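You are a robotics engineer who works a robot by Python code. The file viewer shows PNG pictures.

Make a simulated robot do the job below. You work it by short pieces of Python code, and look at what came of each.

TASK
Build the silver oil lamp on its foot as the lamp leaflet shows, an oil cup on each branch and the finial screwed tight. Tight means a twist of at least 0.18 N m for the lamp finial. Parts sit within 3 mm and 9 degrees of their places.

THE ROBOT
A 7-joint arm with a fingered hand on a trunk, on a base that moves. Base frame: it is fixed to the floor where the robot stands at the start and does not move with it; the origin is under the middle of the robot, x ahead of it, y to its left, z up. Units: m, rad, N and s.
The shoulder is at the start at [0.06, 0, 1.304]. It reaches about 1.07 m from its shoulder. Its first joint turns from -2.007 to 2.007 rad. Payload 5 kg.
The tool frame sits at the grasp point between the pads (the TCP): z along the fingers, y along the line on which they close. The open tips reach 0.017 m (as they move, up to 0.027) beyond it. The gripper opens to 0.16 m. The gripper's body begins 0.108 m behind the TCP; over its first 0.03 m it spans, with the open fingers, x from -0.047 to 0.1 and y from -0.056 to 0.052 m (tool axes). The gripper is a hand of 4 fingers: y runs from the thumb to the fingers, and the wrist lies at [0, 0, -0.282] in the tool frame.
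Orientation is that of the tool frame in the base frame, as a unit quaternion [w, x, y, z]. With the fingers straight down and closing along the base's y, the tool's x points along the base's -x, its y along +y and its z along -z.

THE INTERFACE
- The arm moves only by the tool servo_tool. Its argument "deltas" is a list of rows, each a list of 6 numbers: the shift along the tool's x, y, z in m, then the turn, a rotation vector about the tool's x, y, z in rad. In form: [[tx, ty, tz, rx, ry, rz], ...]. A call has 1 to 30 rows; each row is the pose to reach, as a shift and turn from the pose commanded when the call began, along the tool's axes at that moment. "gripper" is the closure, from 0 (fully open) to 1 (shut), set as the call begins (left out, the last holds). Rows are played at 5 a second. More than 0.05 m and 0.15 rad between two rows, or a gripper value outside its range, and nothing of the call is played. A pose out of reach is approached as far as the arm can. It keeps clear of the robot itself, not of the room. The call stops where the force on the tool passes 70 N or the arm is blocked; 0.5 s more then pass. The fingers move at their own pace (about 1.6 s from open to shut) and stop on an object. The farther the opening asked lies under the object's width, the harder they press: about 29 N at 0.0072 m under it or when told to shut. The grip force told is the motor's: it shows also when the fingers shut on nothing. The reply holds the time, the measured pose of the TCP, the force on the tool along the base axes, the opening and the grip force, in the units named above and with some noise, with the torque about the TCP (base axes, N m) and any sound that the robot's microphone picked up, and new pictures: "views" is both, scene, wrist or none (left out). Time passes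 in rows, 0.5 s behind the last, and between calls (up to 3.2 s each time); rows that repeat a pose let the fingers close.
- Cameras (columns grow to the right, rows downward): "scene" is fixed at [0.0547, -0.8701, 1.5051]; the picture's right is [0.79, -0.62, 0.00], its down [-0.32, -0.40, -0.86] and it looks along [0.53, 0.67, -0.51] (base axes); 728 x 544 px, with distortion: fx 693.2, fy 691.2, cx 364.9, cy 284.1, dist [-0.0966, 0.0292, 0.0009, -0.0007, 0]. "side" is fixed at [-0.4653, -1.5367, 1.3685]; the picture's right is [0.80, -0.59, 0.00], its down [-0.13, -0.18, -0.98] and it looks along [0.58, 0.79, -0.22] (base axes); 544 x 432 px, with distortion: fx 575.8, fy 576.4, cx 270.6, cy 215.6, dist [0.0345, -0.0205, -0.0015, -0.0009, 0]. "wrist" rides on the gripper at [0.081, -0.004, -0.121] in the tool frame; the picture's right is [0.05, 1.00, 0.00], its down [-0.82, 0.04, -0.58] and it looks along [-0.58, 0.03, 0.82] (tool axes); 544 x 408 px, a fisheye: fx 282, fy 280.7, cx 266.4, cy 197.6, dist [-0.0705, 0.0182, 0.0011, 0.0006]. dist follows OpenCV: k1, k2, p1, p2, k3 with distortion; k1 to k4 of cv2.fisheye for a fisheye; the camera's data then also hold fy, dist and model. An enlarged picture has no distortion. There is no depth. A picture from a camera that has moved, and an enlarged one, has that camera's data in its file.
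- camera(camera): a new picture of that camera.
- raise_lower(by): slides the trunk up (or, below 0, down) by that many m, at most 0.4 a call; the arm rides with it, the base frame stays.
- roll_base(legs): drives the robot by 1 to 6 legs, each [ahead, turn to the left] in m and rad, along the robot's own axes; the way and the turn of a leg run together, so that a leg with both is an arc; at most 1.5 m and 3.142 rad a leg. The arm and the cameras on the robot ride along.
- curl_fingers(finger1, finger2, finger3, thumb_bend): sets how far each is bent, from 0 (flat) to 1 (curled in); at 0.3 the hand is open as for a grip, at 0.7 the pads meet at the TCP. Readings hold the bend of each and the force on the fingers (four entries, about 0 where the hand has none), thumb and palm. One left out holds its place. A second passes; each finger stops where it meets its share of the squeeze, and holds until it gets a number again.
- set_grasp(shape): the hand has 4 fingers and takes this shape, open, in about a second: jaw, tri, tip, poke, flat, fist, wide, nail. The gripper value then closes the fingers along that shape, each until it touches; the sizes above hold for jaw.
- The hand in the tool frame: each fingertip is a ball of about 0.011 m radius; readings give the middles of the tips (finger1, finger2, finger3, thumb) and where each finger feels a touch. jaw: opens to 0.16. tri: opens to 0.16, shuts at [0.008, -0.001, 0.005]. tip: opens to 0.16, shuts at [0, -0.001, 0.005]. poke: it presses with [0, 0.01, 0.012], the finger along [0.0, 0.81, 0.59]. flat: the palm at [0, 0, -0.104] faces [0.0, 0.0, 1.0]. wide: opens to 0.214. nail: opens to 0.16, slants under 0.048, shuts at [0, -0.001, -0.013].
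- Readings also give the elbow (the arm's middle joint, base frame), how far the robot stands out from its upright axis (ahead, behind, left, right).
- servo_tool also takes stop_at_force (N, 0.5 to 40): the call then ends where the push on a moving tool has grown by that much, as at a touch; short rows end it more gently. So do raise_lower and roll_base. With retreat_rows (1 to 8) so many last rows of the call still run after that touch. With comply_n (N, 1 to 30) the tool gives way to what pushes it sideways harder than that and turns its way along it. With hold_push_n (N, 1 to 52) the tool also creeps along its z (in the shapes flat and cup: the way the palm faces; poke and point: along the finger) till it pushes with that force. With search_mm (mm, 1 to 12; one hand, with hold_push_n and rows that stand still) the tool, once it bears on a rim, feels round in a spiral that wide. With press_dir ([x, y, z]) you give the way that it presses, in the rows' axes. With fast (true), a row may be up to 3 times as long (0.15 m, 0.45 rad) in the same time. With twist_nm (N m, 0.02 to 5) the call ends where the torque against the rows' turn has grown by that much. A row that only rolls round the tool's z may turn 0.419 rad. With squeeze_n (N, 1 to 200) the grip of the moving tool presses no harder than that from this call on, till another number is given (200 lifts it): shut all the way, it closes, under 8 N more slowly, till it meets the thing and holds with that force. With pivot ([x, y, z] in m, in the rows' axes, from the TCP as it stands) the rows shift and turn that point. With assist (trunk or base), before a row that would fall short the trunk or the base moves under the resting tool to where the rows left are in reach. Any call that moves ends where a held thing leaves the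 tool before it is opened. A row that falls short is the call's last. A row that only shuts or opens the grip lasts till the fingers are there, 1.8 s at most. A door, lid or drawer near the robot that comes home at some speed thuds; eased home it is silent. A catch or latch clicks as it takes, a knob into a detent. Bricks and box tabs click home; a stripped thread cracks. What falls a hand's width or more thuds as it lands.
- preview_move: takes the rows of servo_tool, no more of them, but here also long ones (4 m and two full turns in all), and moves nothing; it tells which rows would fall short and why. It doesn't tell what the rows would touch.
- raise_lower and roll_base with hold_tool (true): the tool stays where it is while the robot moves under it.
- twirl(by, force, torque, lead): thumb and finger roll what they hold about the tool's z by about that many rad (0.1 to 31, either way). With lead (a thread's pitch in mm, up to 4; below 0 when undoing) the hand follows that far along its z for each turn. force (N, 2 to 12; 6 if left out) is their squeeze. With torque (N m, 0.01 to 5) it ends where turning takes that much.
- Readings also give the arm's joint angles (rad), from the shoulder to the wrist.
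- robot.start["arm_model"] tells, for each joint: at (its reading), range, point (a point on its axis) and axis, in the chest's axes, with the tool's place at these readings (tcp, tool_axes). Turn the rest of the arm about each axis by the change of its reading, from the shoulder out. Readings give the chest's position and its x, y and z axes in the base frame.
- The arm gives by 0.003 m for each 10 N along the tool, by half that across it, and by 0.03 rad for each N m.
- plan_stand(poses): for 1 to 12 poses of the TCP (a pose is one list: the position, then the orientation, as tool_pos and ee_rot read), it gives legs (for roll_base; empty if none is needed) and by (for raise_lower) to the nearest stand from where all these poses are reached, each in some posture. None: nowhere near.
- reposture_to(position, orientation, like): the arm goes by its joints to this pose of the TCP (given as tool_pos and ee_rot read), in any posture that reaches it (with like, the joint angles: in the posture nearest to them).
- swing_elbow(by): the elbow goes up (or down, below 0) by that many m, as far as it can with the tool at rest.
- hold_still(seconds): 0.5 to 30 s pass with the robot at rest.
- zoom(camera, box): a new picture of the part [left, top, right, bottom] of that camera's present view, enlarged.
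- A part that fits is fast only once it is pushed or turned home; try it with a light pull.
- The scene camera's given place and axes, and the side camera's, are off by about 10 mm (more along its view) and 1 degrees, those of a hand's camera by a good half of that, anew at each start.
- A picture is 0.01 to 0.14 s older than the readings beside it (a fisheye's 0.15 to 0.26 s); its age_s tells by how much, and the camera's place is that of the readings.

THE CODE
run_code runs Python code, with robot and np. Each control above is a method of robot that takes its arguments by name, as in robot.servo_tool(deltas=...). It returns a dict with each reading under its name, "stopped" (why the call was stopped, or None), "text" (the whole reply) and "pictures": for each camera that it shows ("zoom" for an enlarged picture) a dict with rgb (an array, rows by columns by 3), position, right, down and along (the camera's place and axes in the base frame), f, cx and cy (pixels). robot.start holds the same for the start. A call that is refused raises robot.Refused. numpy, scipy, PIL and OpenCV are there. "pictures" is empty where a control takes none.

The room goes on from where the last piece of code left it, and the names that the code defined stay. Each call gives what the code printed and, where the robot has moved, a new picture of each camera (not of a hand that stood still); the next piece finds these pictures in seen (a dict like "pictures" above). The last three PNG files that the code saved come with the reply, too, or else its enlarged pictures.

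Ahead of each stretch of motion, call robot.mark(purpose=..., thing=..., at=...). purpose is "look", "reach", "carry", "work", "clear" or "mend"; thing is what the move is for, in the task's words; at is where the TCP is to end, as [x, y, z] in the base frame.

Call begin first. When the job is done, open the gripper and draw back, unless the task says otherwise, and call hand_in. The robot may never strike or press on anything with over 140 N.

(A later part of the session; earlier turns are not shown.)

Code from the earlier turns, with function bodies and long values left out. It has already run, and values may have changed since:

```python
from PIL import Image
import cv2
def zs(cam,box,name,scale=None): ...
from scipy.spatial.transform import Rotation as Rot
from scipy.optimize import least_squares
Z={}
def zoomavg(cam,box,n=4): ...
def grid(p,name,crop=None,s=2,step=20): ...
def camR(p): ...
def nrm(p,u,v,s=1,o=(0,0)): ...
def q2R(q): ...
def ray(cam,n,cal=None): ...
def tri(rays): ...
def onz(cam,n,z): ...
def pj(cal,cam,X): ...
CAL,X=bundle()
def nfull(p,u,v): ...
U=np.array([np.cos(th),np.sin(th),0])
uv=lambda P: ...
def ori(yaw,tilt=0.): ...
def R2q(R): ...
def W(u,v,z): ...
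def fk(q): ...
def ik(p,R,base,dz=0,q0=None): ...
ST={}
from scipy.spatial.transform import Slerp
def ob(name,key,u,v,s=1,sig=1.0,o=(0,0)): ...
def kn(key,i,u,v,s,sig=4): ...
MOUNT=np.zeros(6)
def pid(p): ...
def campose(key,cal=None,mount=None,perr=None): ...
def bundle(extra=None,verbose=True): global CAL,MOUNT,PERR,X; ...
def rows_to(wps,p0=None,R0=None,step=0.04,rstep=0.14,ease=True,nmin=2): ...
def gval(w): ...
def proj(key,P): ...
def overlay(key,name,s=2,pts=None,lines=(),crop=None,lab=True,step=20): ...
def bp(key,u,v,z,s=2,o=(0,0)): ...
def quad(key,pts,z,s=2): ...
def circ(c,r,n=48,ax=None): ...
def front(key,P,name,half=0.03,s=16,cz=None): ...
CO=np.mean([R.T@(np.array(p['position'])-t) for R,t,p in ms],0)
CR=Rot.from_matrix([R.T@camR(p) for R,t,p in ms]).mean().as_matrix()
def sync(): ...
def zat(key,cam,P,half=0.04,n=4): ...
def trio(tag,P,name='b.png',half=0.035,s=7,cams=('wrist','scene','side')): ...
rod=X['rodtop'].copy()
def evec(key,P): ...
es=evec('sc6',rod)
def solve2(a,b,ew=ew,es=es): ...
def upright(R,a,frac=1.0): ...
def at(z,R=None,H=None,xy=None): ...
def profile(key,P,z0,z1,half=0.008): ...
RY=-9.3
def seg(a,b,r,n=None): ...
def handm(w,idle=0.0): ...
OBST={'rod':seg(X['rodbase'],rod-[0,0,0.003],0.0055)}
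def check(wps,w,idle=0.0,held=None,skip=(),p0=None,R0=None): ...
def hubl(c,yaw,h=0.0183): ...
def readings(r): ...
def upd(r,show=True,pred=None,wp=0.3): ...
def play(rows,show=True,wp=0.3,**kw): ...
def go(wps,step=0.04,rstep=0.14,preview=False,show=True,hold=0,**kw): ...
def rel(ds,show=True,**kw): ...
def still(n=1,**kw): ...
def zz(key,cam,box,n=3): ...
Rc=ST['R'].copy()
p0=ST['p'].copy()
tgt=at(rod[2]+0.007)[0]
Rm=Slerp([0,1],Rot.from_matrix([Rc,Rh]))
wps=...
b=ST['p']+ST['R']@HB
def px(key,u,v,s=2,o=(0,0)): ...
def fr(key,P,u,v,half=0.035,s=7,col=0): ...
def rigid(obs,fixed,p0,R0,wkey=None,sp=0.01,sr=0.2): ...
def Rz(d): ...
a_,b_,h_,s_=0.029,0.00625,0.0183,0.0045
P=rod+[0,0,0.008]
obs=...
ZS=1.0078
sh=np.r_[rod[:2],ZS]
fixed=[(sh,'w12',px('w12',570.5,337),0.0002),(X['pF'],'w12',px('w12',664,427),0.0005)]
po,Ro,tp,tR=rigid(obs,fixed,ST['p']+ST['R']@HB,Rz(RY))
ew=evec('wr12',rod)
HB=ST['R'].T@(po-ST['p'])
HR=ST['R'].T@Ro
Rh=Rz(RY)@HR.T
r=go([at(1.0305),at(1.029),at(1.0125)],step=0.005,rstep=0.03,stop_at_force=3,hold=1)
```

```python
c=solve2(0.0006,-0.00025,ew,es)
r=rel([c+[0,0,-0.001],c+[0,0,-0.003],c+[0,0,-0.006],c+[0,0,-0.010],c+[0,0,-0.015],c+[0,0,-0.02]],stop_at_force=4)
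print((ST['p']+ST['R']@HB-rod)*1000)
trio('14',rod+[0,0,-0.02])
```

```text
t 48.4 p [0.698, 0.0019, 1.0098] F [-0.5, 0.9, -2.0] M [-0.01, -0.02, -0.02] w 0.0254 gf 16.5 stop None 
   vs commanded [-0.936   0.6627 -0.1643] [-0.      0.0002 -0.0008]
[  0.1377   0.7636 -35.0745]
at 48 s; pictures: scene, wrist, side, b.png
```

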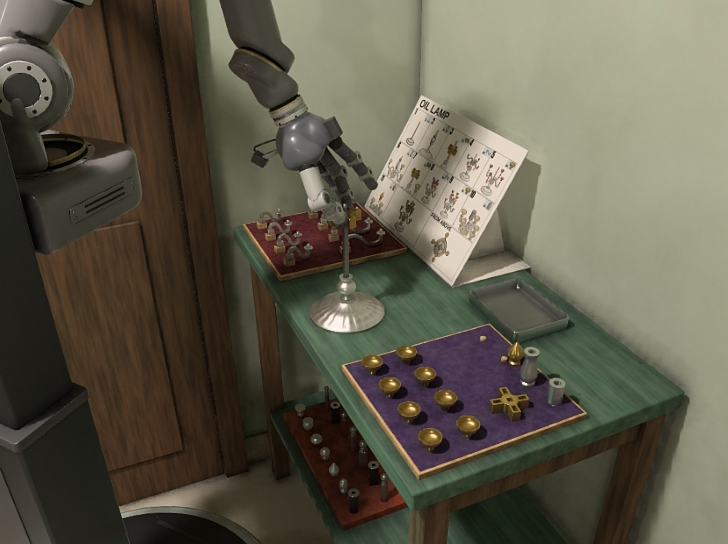

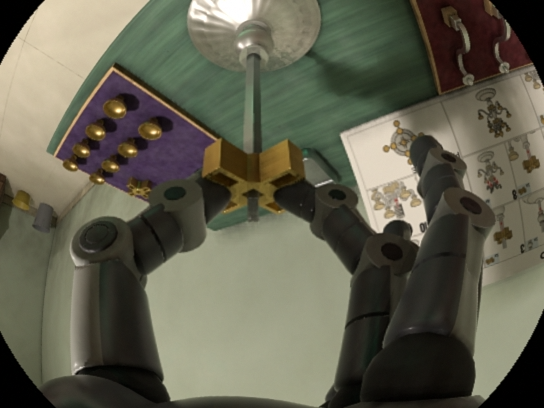

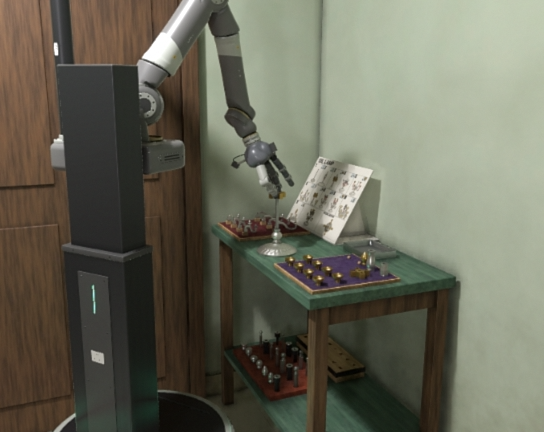

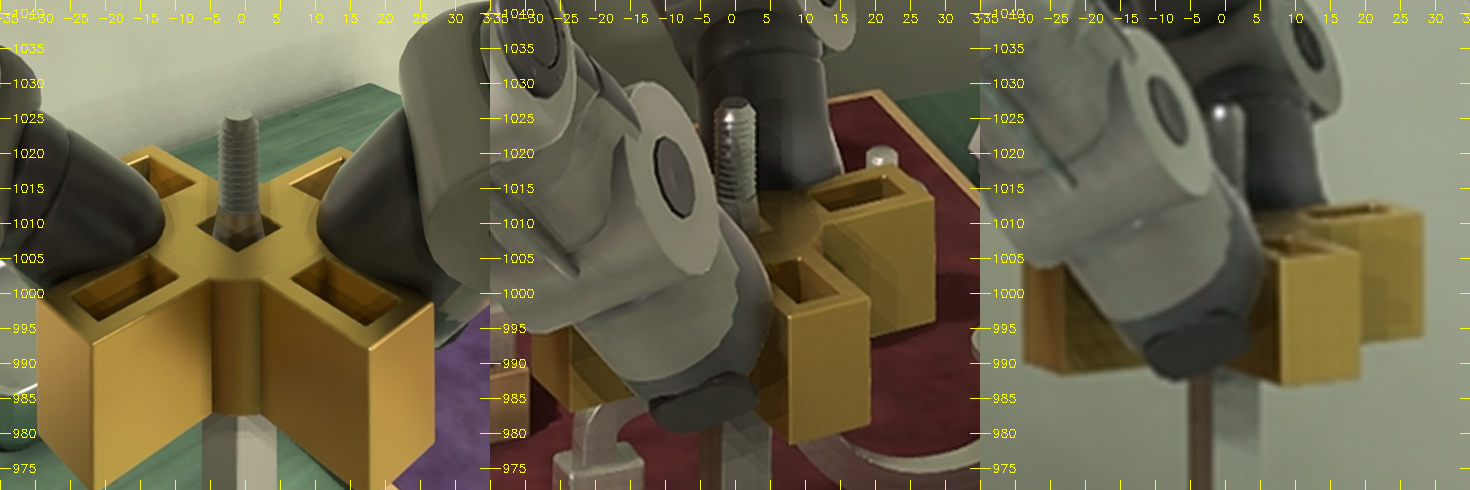

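```python
dz=0.8825-0.003-(ST['p']+ST['R']@HB)[2]; print(dz)
check([(ST['p']+[0,0,dz],ST['R'])],0.026,0.3)
n=10
r=rel([[0,0,dz*(i+1)/n] for i in range(n)],stop_at_force=4)
print((ST['p']+ST['R']@HB-X['rodbase'])*1000, r['fingertips'])
trio('15',X['rodbase']+[0,0,0.05])
```

```text
-0.11232032605773357
rod 4mm @0.79 [ 0.    -0.024  0.004]; top 56mm @0.95 [0.03  0.092 0.006]; c1 148mm @0.95 [ 0.    -0.044 -0.014]; c2 156mm @0.95 [ 0.    -0.044 -0.014]
t 50.6 p [0.6975, 0.0016, 0.9763] F [2.9, -2.3, -0.8] M [-0.05, 0.0, -0.01] w 0.0254 gf 16.1 stop stopped in row 4: the force on the tool changed by as much as was asked; the commanded pose now lies on the row's line, as far along as the tool got 
[ -0.5189   1.1366 123.6356] [[0.03, 0.0938, 0.0038], [-0.0003, 0.0201, 0.0056], [-0.0299, 0.0948, 0.0043], [0.0009, -0.0234, 0.0034]]
at 51 s; pictures: scene, wrist, side, b.png
```

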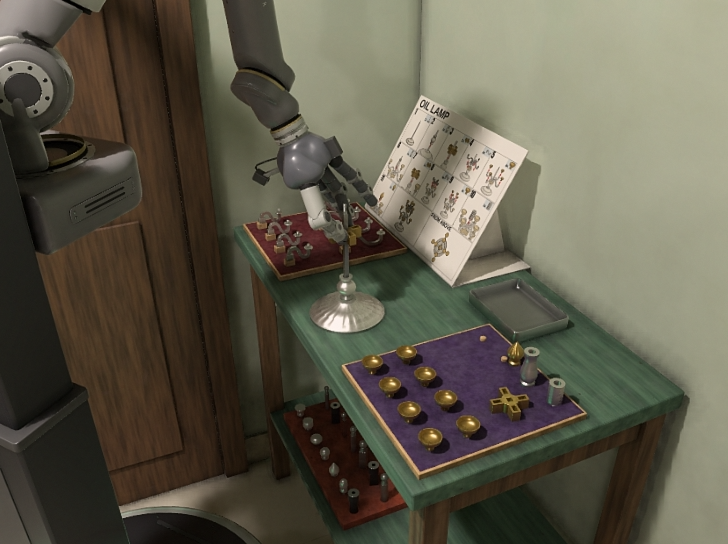

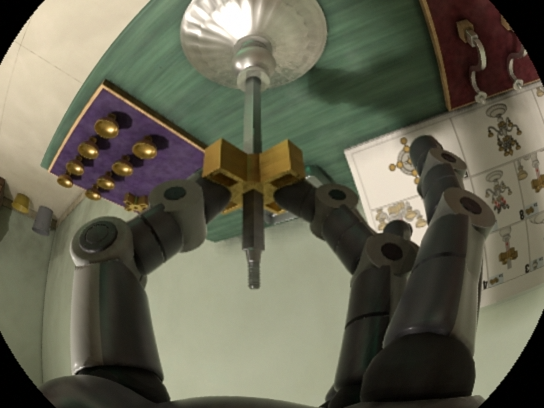

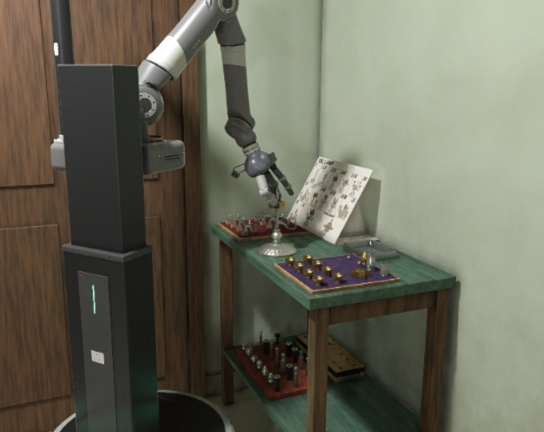

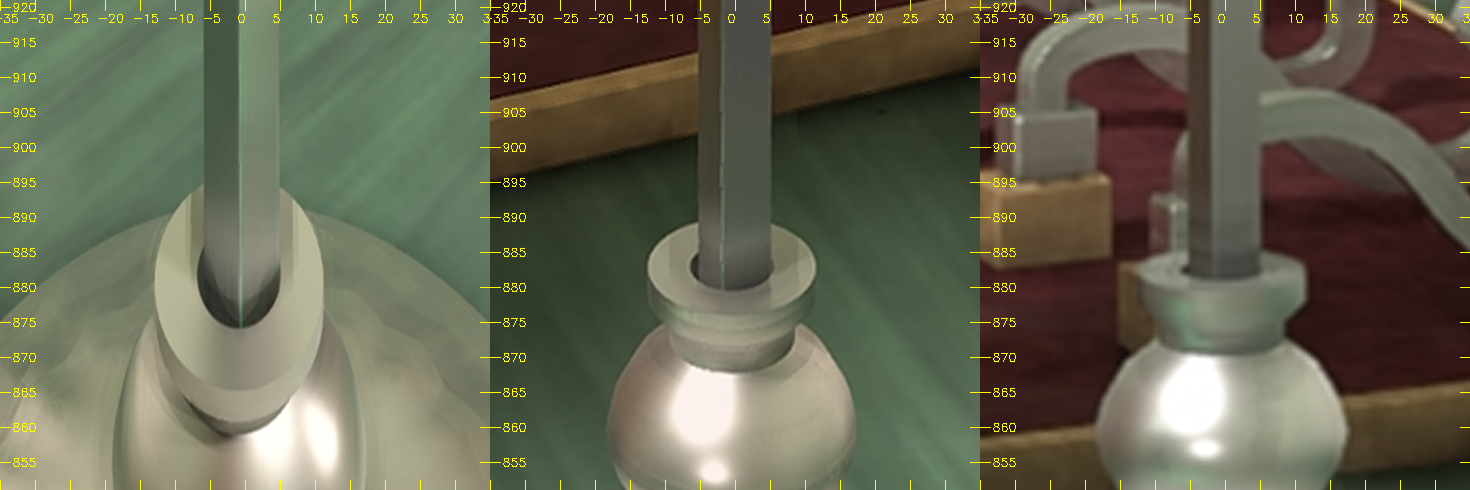

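```python
dz=0.8825-0.003-(ST['p']+ST['R']@HB)[2]; print(dz)
c=np.array([0.0006,-0.0005,0]); n=8
r=rel([c*min(1,(i+1))+[0,0,dz*(i+1)/n] for i in range(n)],stop_at_force=6,comply_n=1.5)
print((ST['p']+ST['R']@HB-X['rodbase'])*1000, r['fingertips'])
trio('15',X['rodbase']+[0,0,0.05])
```

```text
-0.08023275967857835
t 54.5 p [0.6981, 0.0014, 0.8997] F [0.7, -0.6, -0.8] M [0.02, 0.0, -0.02] w 0.0257 gf 16.5 stop stopped in row 8: the force on the tool changed by as much as was asked; the commanded pose now lies on the row's line, as far along as the tool got 
[-0.4003  0.8722 46.3652] [[0.03, 0.0938, 0.0038], [-0.0003, 0.0201, 0.0056], [-0.0299, 0.0948, 0.0043], [0.0009, -0.0234, 0.0034]]
at 54 s; pictures: scene, wrist, side, b.png
```

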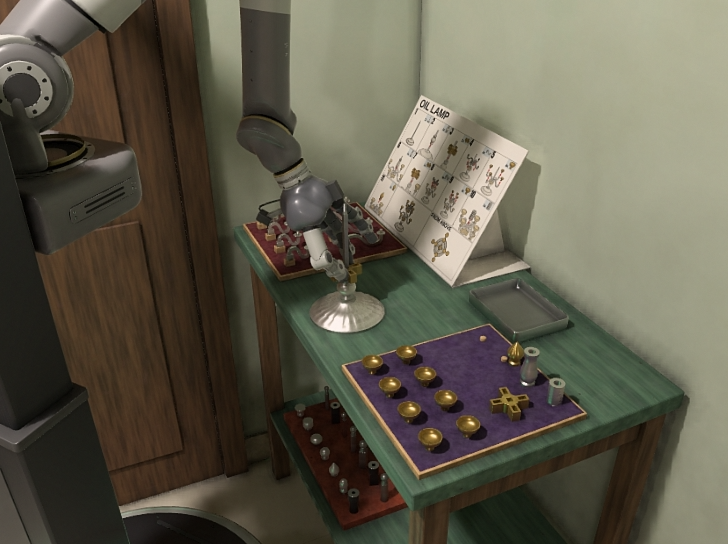

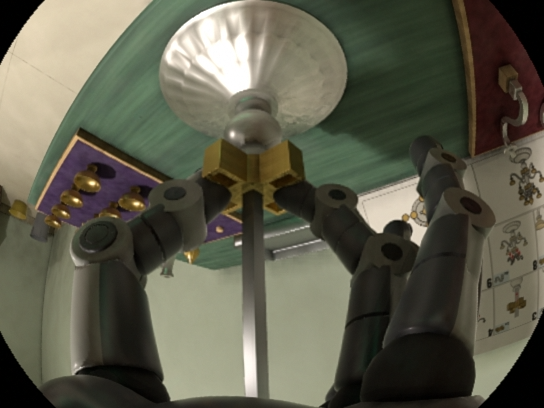

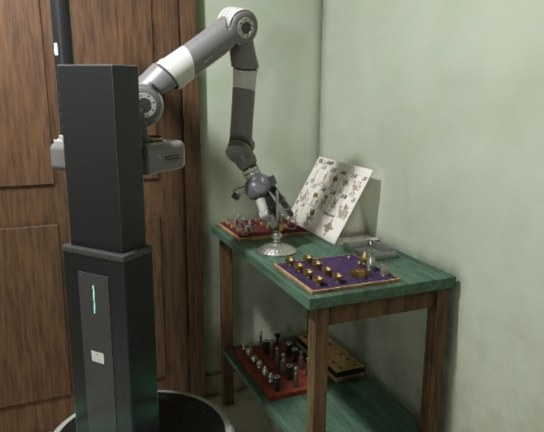

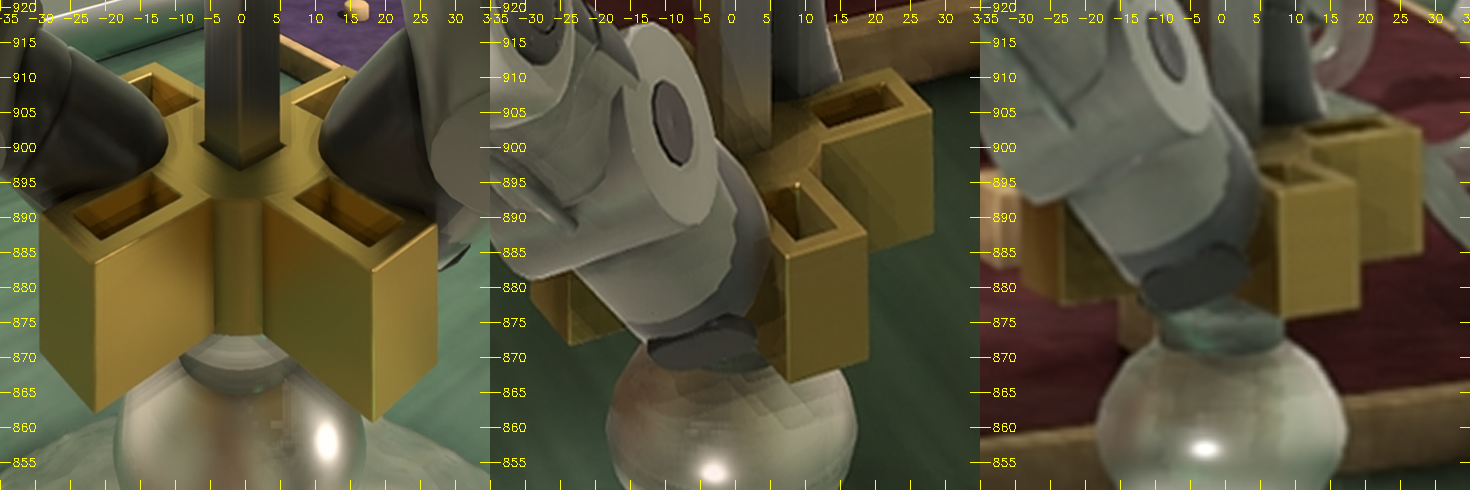

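```python
def plane(key,P,e,xr,zr,s=8):
    p=Z[key]; gx=xr[0]+(np.arange(int((xr[1]-xr[0])*1000*s))+0.5)/s/1000; gz=zr[1]-(np.arange(int((zr[1]-zr[0])*1000*s))+0.5)/s/1000
    G=np.r_[P[:2],0]+gx[None,:,None]*e+gz[:,None,None]*np.array([0,0,1.]); q,_=proj(p,G)
    im=cv2.remap(p['rgb'],q[...,0].astype(np.float32),q[...,1].astype(np.float32),cv2.INTER_CUBIC); H,Wd=im.shape[:2]
    for mm in range(int(np.ceil(xr[0]*200))*5,int(xr[1]*1000)+1,5):
        k=int((mm-xr[0]*1000)*s); cv2.line(im,(k,0),(k,8),(255,255,0),1); cv2.line(im,(k,H-8),(k,H),(255,255,0),1)
        if mm%10==0: cv2.putText(im,str(mm),(k-10,20),0,0.4,(255,255,0),1)
    for mm in range(int(np.ceil(zr[0]*200))*5,int(zr[1]*1000)+1,5):
        k=int((zr[1]*1000-mm)*s); cv2.line(im,(0,k),(8,k),(255,255,0),1); cv2.line(im,(Wd-8,k),(Wd,k),(255,255,0),1)
        if mm%10==0: cv2.putText(im,str(mm),(10,k+4),0,0.4,(255,255,0),1)
    return im
for k in ('l1','l2','l3','l4','s1','s2','s3','s4','rNL','rNR','rFL','rFR'): print(k,X[k],uv(X[k]))
e=X['rNR']-X['rNL']; print(np.degrees(np.arctan2(e[1],e[0]))); e=X['l3']-X['l1']; print(np.degrees(np.arctan2(e[1],e[0]))-90)
ims=[plane(k,X['l2'],U,(-0.118,0.014),(0.808,0.862)) for k in ('sA','dr')]
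Image.fromarray(np.vstack(ims)).save('a.png')
ims=[plane(k,X['s1'],U,(-0.07,0.014),(0.808,0.862),s=10) for k in ('sA','dr')]
Image.fromarray(np.vstack(ims)).save('b.png')
ims=[plane(k,X['l1'],U,(-0.118,0.014),(0.808,0.862)) for k in ('sr','dr')]
Image.fromarray(np.vstack(ims)).save('c.png')
```

```text
l1 [0.9104 0.1589 0.8509] [0.8494 0.364  0.8509]
l2 [0.9255 0.221  0.8509] [0.8499 0.4279 0.8509]
l3 [0.9413 0.2833 0.8509] [0.8509 0.4922 0.8509]
l4 [0.9574 0.3468 0.8509] [0.852  0.5577 0.8509]
s1 [0.7483 0.1986 0.8518] [0.6826 0.3653 0.8518]
s2 [0.7645 0.2623 0.8518] [0.6837 0.431  0.8518]
s3 [0.7796 0.3248 0.8518] [0.684  0.4954 0.8518]
s4 [0.7931 0.385  0.8518] [0.6833 0.5571 0.8518]
rNL [0.664  0.1786 0.8127] [0.6052 0.3265 0.8127]
rNR [0.9441 0.1103 0.8128] [0.8934 0.3244 0.8128]
rFL [0.7282 0.4416 0.8127] [0.6072 0.5972 0.8127]
rFR [1.0092 0.3738 0.8127] [0.8962 0.5959 0.8127]
-13.70259120481979
-13.959069956711772
at 54 s; pictures: a.png, b.png, c.png
```

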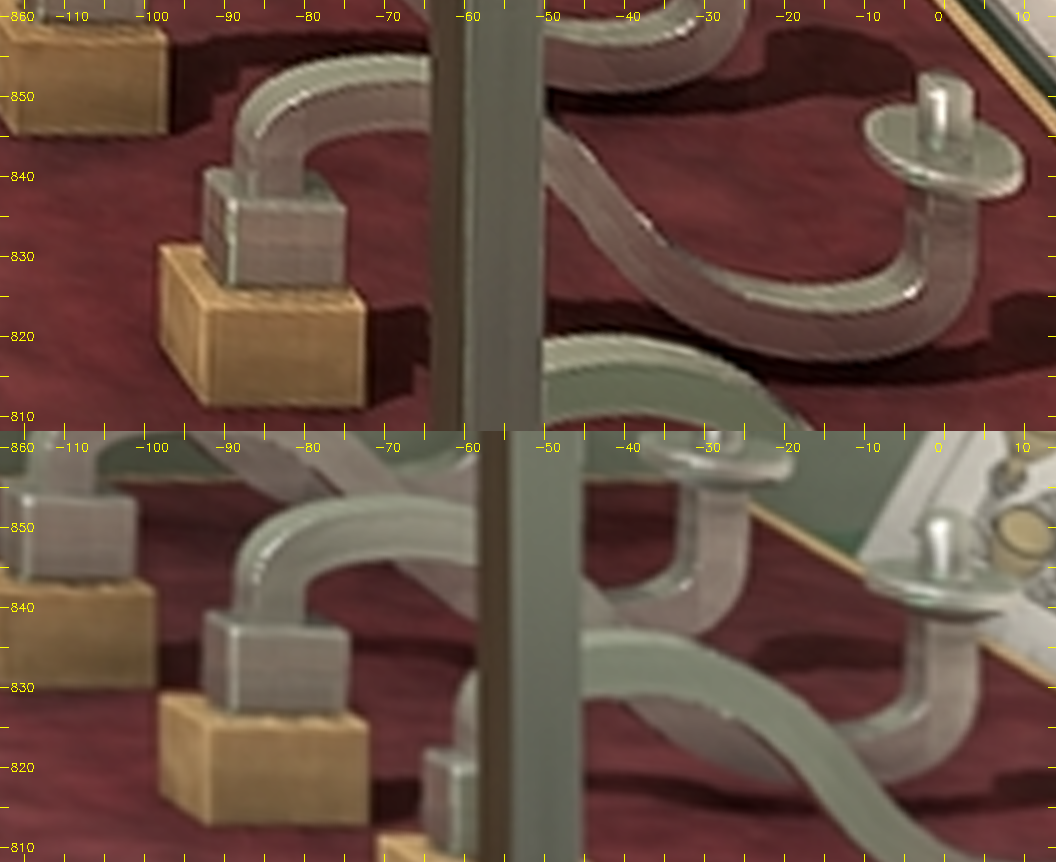

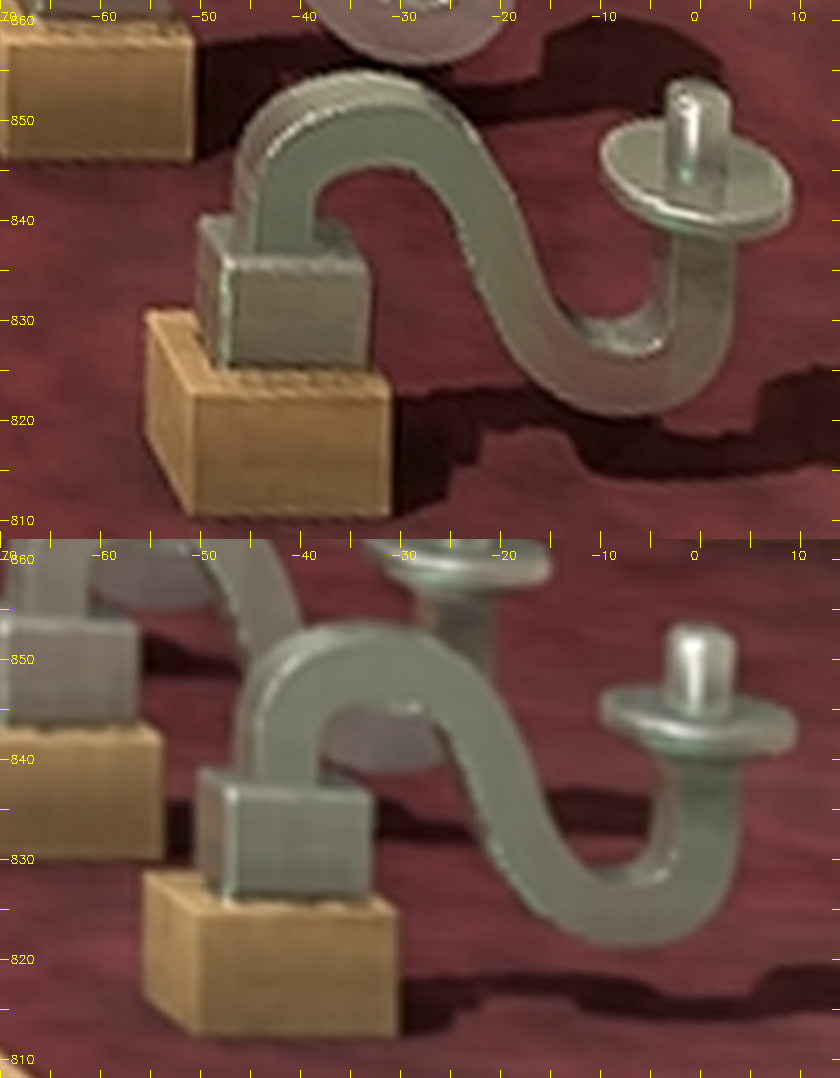

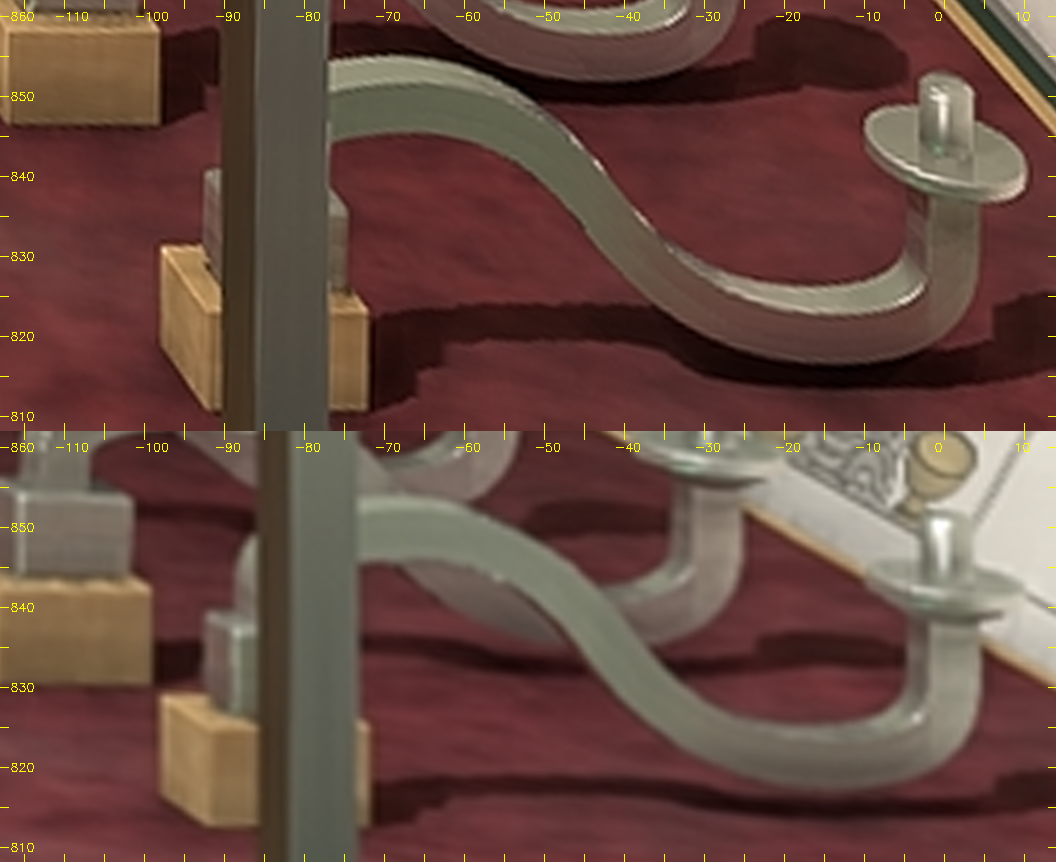

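```python
wf=robot.camera(camera='wrist')['pictures']['wrist']
Rm=CR@Rot.from_rotvec(MOUNT[3:]).as_matrix(); Cm=CO+CR@MOUNT[:3]; print('camera in tool',Cm)
for n,q,x in [('tDIP',(176,193),0.016),('tPIP',(99,236),0.018),('fDIP',(338,195),0.013),('fPIP',(392,251),0.014)]:
    d=Rm@np.r_[nfull(wf,*q),1]; print(n,Cm+d*(x-Cm[0])/d[0])
TB=-13.7; Ub=Rz(TB)[:,0]
def brm(L):
    """branch skeleton, origin at block bottom centre, x toward the pin"""
    if L>0.06: pts=[(0,0.005),(0,0.014),(0.005,0.020),(0.016,0.0225),(0.028,0.020),(0.039,0.011),(0.048,0.001),(0.057,-0.005),(0.067,-0.006),(0.078,-0.004),(L,0.003),(L,0.021)]
    else: pts=[(0,0.005),(0,0.014),(0.003,0.020),(0.009,0.0225),(0.016,0.019),(0.021,0.009),(0.027,-0.001),(0.034,-0.003),(0.040,0.001),(L,0.006),(L,0.021)]
    S=[seg((a[0],0,a[1]),(b[0],0,b[1]),0.0038) for a,b in zip(pts,pts[1:])]
    S.append(np.c_[circ([L,0,0.0155],0.008,10),np.full(11,0.0015)]); S.append(seg((-0.003,0,0.005),(0.003,0,0.005),0.006))
    return np.vstack(S)
def place(S,p,R): return np.c_[p+S[:,:3]@R.T,S[:,3]]
LL,LS=0.0833,0.0413
BR={}
for i in range(1,5):
    BR['l%d'%i]=np.r_[(X['l%d'%i]-LL*Ub)[:2],0.8275]; BR['s%d'%i]=np.r_[(X['s%d'%i]-LS*Ub)[:2],0.8275]
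for k,p in BR.items(): OBST[k]=place(brm(LL if k[0]=='l' else LS),p,Rz(TB))
OBST['hub1']=np.vstack([place(seg((-0.023,0,0.009),(0.023,0,0.009),0.01),np.r_[rod[:2],0.8825],Rz(RY+a)) for a in (0,90)])
Rg=ori(360+TB); G=BR['l1']+0.018*Ub+[0,0,0.0228]-Rg@np.array([0,-0.001,0.0045])
p0=ST['p'].copy(); Rc=ST['R'].copy(); back=Rz(127)[:,0]
wps=[(p0+back*0.02+[0,0,0.03],Rc),(np.array([0.665,0.07,0.96]),ori(315,22)),(np.array([0.70,0.135,0.965]),ori(328,12)),(np.array([0.80,0.172,0.935]),ori(341,2)),(G+[0,0,0.04],Rg),(G+[0,0,0.03],Rg)]
check(wps,0.042,0.0); go(wps,preview=True)
```

```text
camera in tool [ 0.0828  0.0014 -0.1199]
tDIP [ 0.016  -0.0334 -0.0251]
tPIP [ 0.018  -0.0562 -0.0571]
fDIP [ 0.013   0.0379 -0.0173]
fPIP [ 0.014   0.0519 -0.0543]
hub1 -1mm @0.00 [ 0.    -0.032  0.004]; rod 12mm @0.00 [-0.022  0.002 -0.129]; l2 27mm @0.98 [0.    0.036 0.002]; l1 27mm @0.98 [ 0.    -0.032  0.004]
12 every row is in reach
at 54 s; pictures: scene, wrist, side
```

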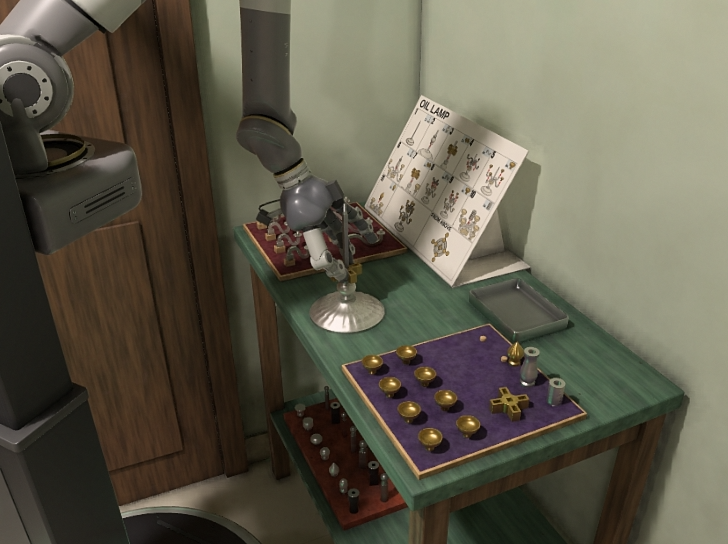

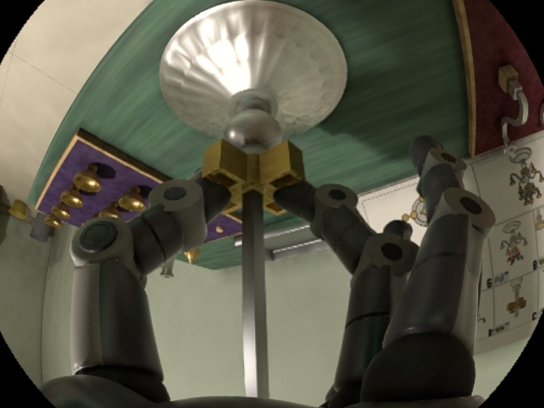

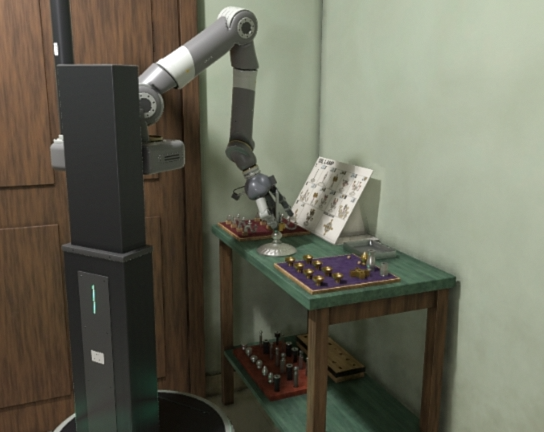

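```python
wps[0]=(p0+back*0.008+[0,0,0.018],Rc); wps.insert(1,(p0+back*0.03+[0,0,0.04],Rc))
robot.mark(purpose='clear',thing='lower hub',at=[float(a) for a in wps[1][0]])
r=still(1,gripper=gval(0.042))
robot.mark(purpose='reach',thing='first long branch (leaflet step 4)',at=[float(a) for a in G])
r=go(wps); print(r['fingertips'])
def box(c,sx,sy,z0,z1,R):
    P=np.array([[sx,sy,0],[sx,-sy,0],[-sx,-sy,0],[-sx,sy,0],[sx,sy,0]]); return [c+(P+[0,0,z])@R.T for z in (z0,z1)]
def brl(c,R,L): return box(c,0.00725,0.0045,0,0.0105,R)+[circ(c+R@np.array([L,0,0.0165]),0.009,ax=R),circ(c+R@np.array([L,0,0.0238]),0.003,ax=R)]
zat('w16','wrist',BR['l1']+0.035*Ub+[0,0.02,0.01],0.075); overlay('w16','a.png',lines=sum([brl(BR['l%d'%i],Rz(TB),LL) for i in (1,2,3)],[]))
zat('sc16','scene',np.r_[rod[:2],0.895],0.05); overlay('sc16','b.png',s=1.5,pts={},lines=hubl(np.r_[rod[:2],0.9008],RY))
```

```text
t 56.0 p [0.6982, 0.0014, 0.8996] F [-0.13, -0.3, 0.03] M [0.01, 0.0, 0.02] w 0.042 gf 0.0 stop None 
   vs commanded [ 0.1063 -0.0317 -0.1013] [-0.0012  0.0002 -0.0003]
t 58.8 p [0.8464, 0.1752, 0.8825] F [0.7, 0.2, 0.1] M [-0.05, 0.0, -0.01] w 0.042 gf 0.0 stop None 
   vs commanded [-0.9039 -0.3633 -2.2636] [-0.     -0.0018 -0.0042]
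   q [0.695, 1.168, 0.634, 1.497, -1.122, 0.909, -0.826]
[[0.0302, 0.126, -0.0149], [0.0001, 0.0302, 0.0057], [-0.0298, 0.1245, -0.0153], [0.0002, -0.0328, 0.0035]]
at 59 s; pictures: scene, wrist, side, a.png, b.png
```

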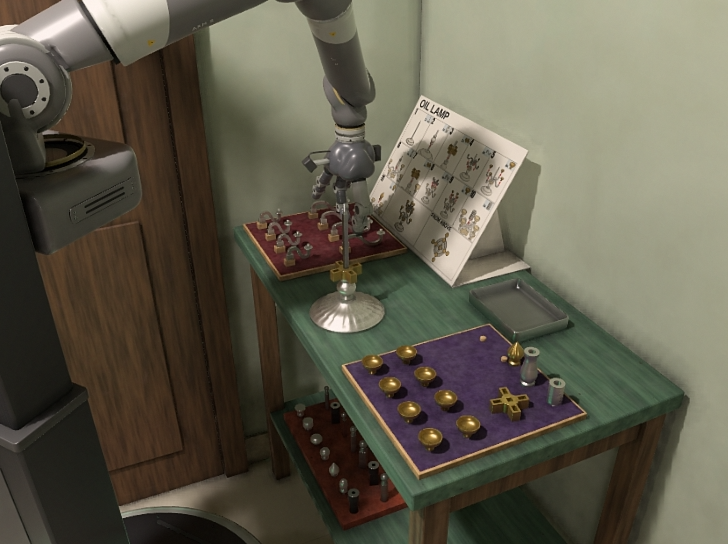

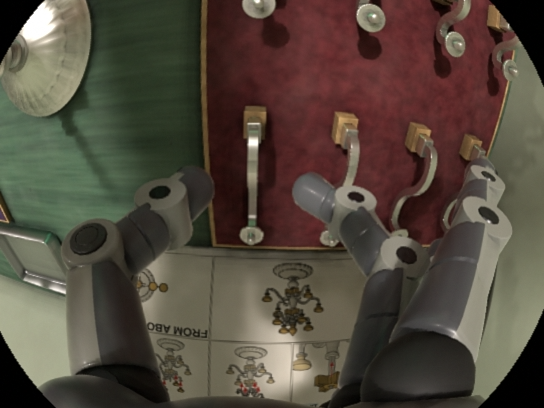

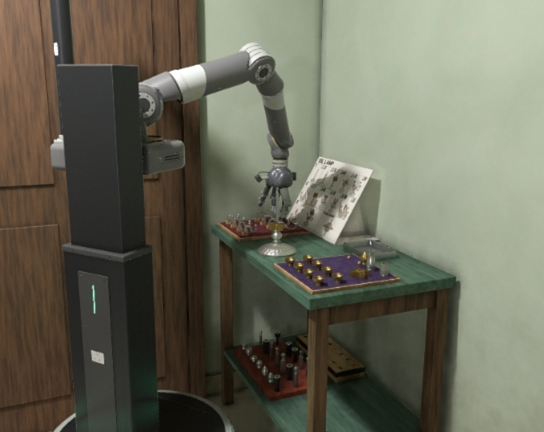

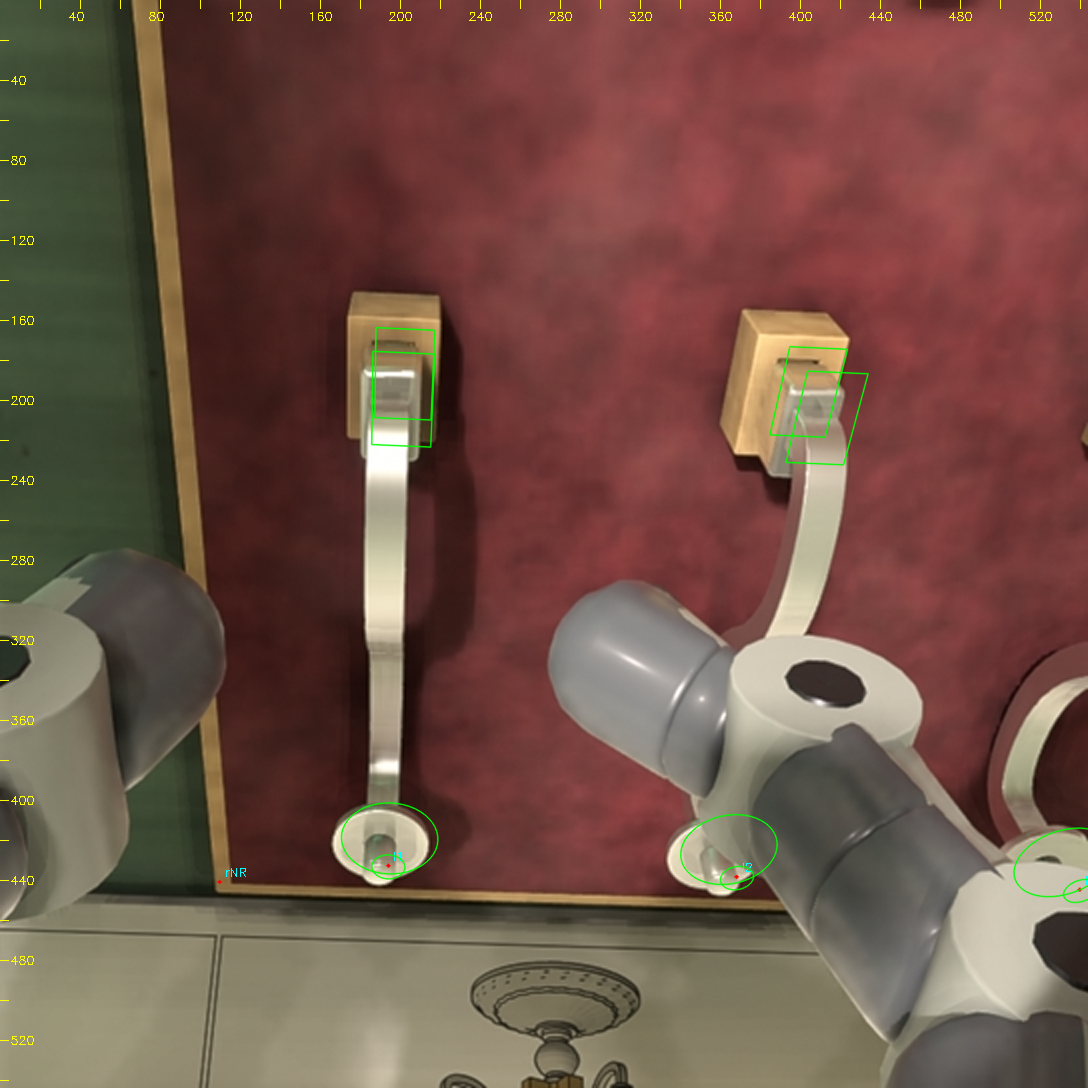

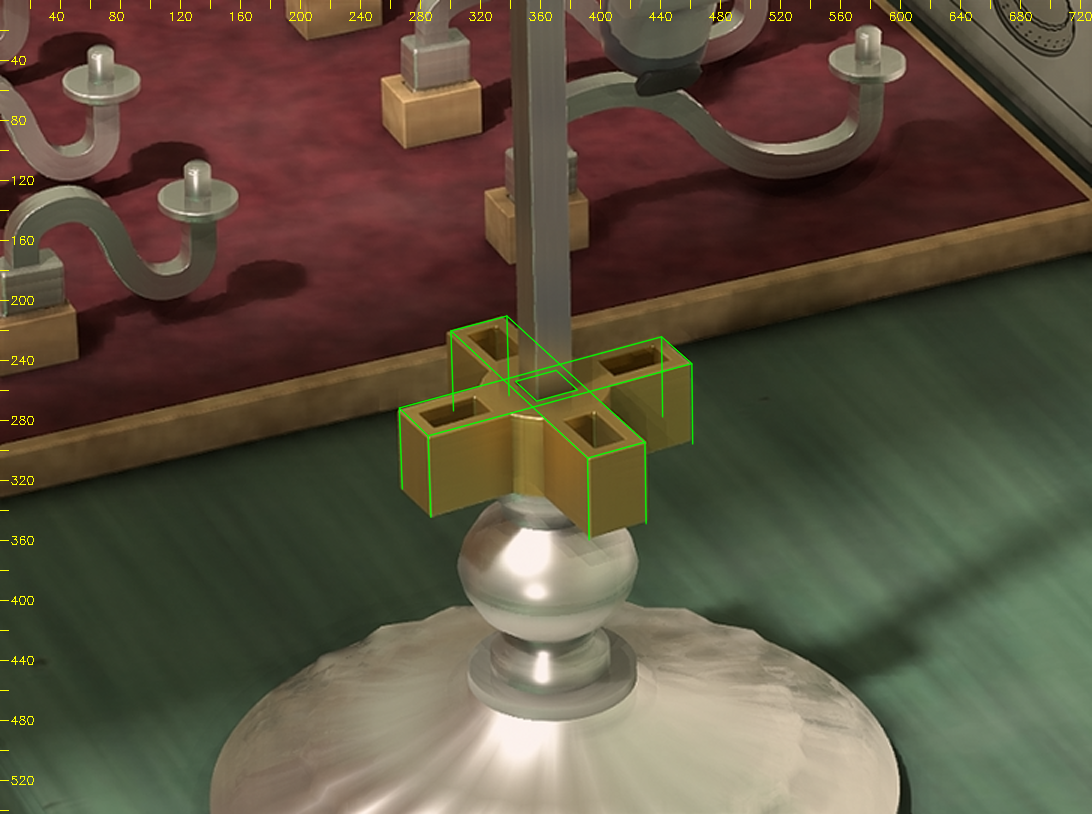

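```python
zz('w16a','wrist',[205,95,375,265]); overlay('w16a','a.png',pts={})
zz('w16b','wrist',[225,0,540,180]); overlay('w16b','b.png')
p=zz('w16c','wrist',[150,240,370,400]); Image.fromarray(cv2.resize(p['rgb'][::-1,::-1],None,fx=2,fy=2,interpolation=cv2.INTER_CUBIC)).save('c.png')
```

```text
at 59 s; pictures: a.png, b.png, c.png
```

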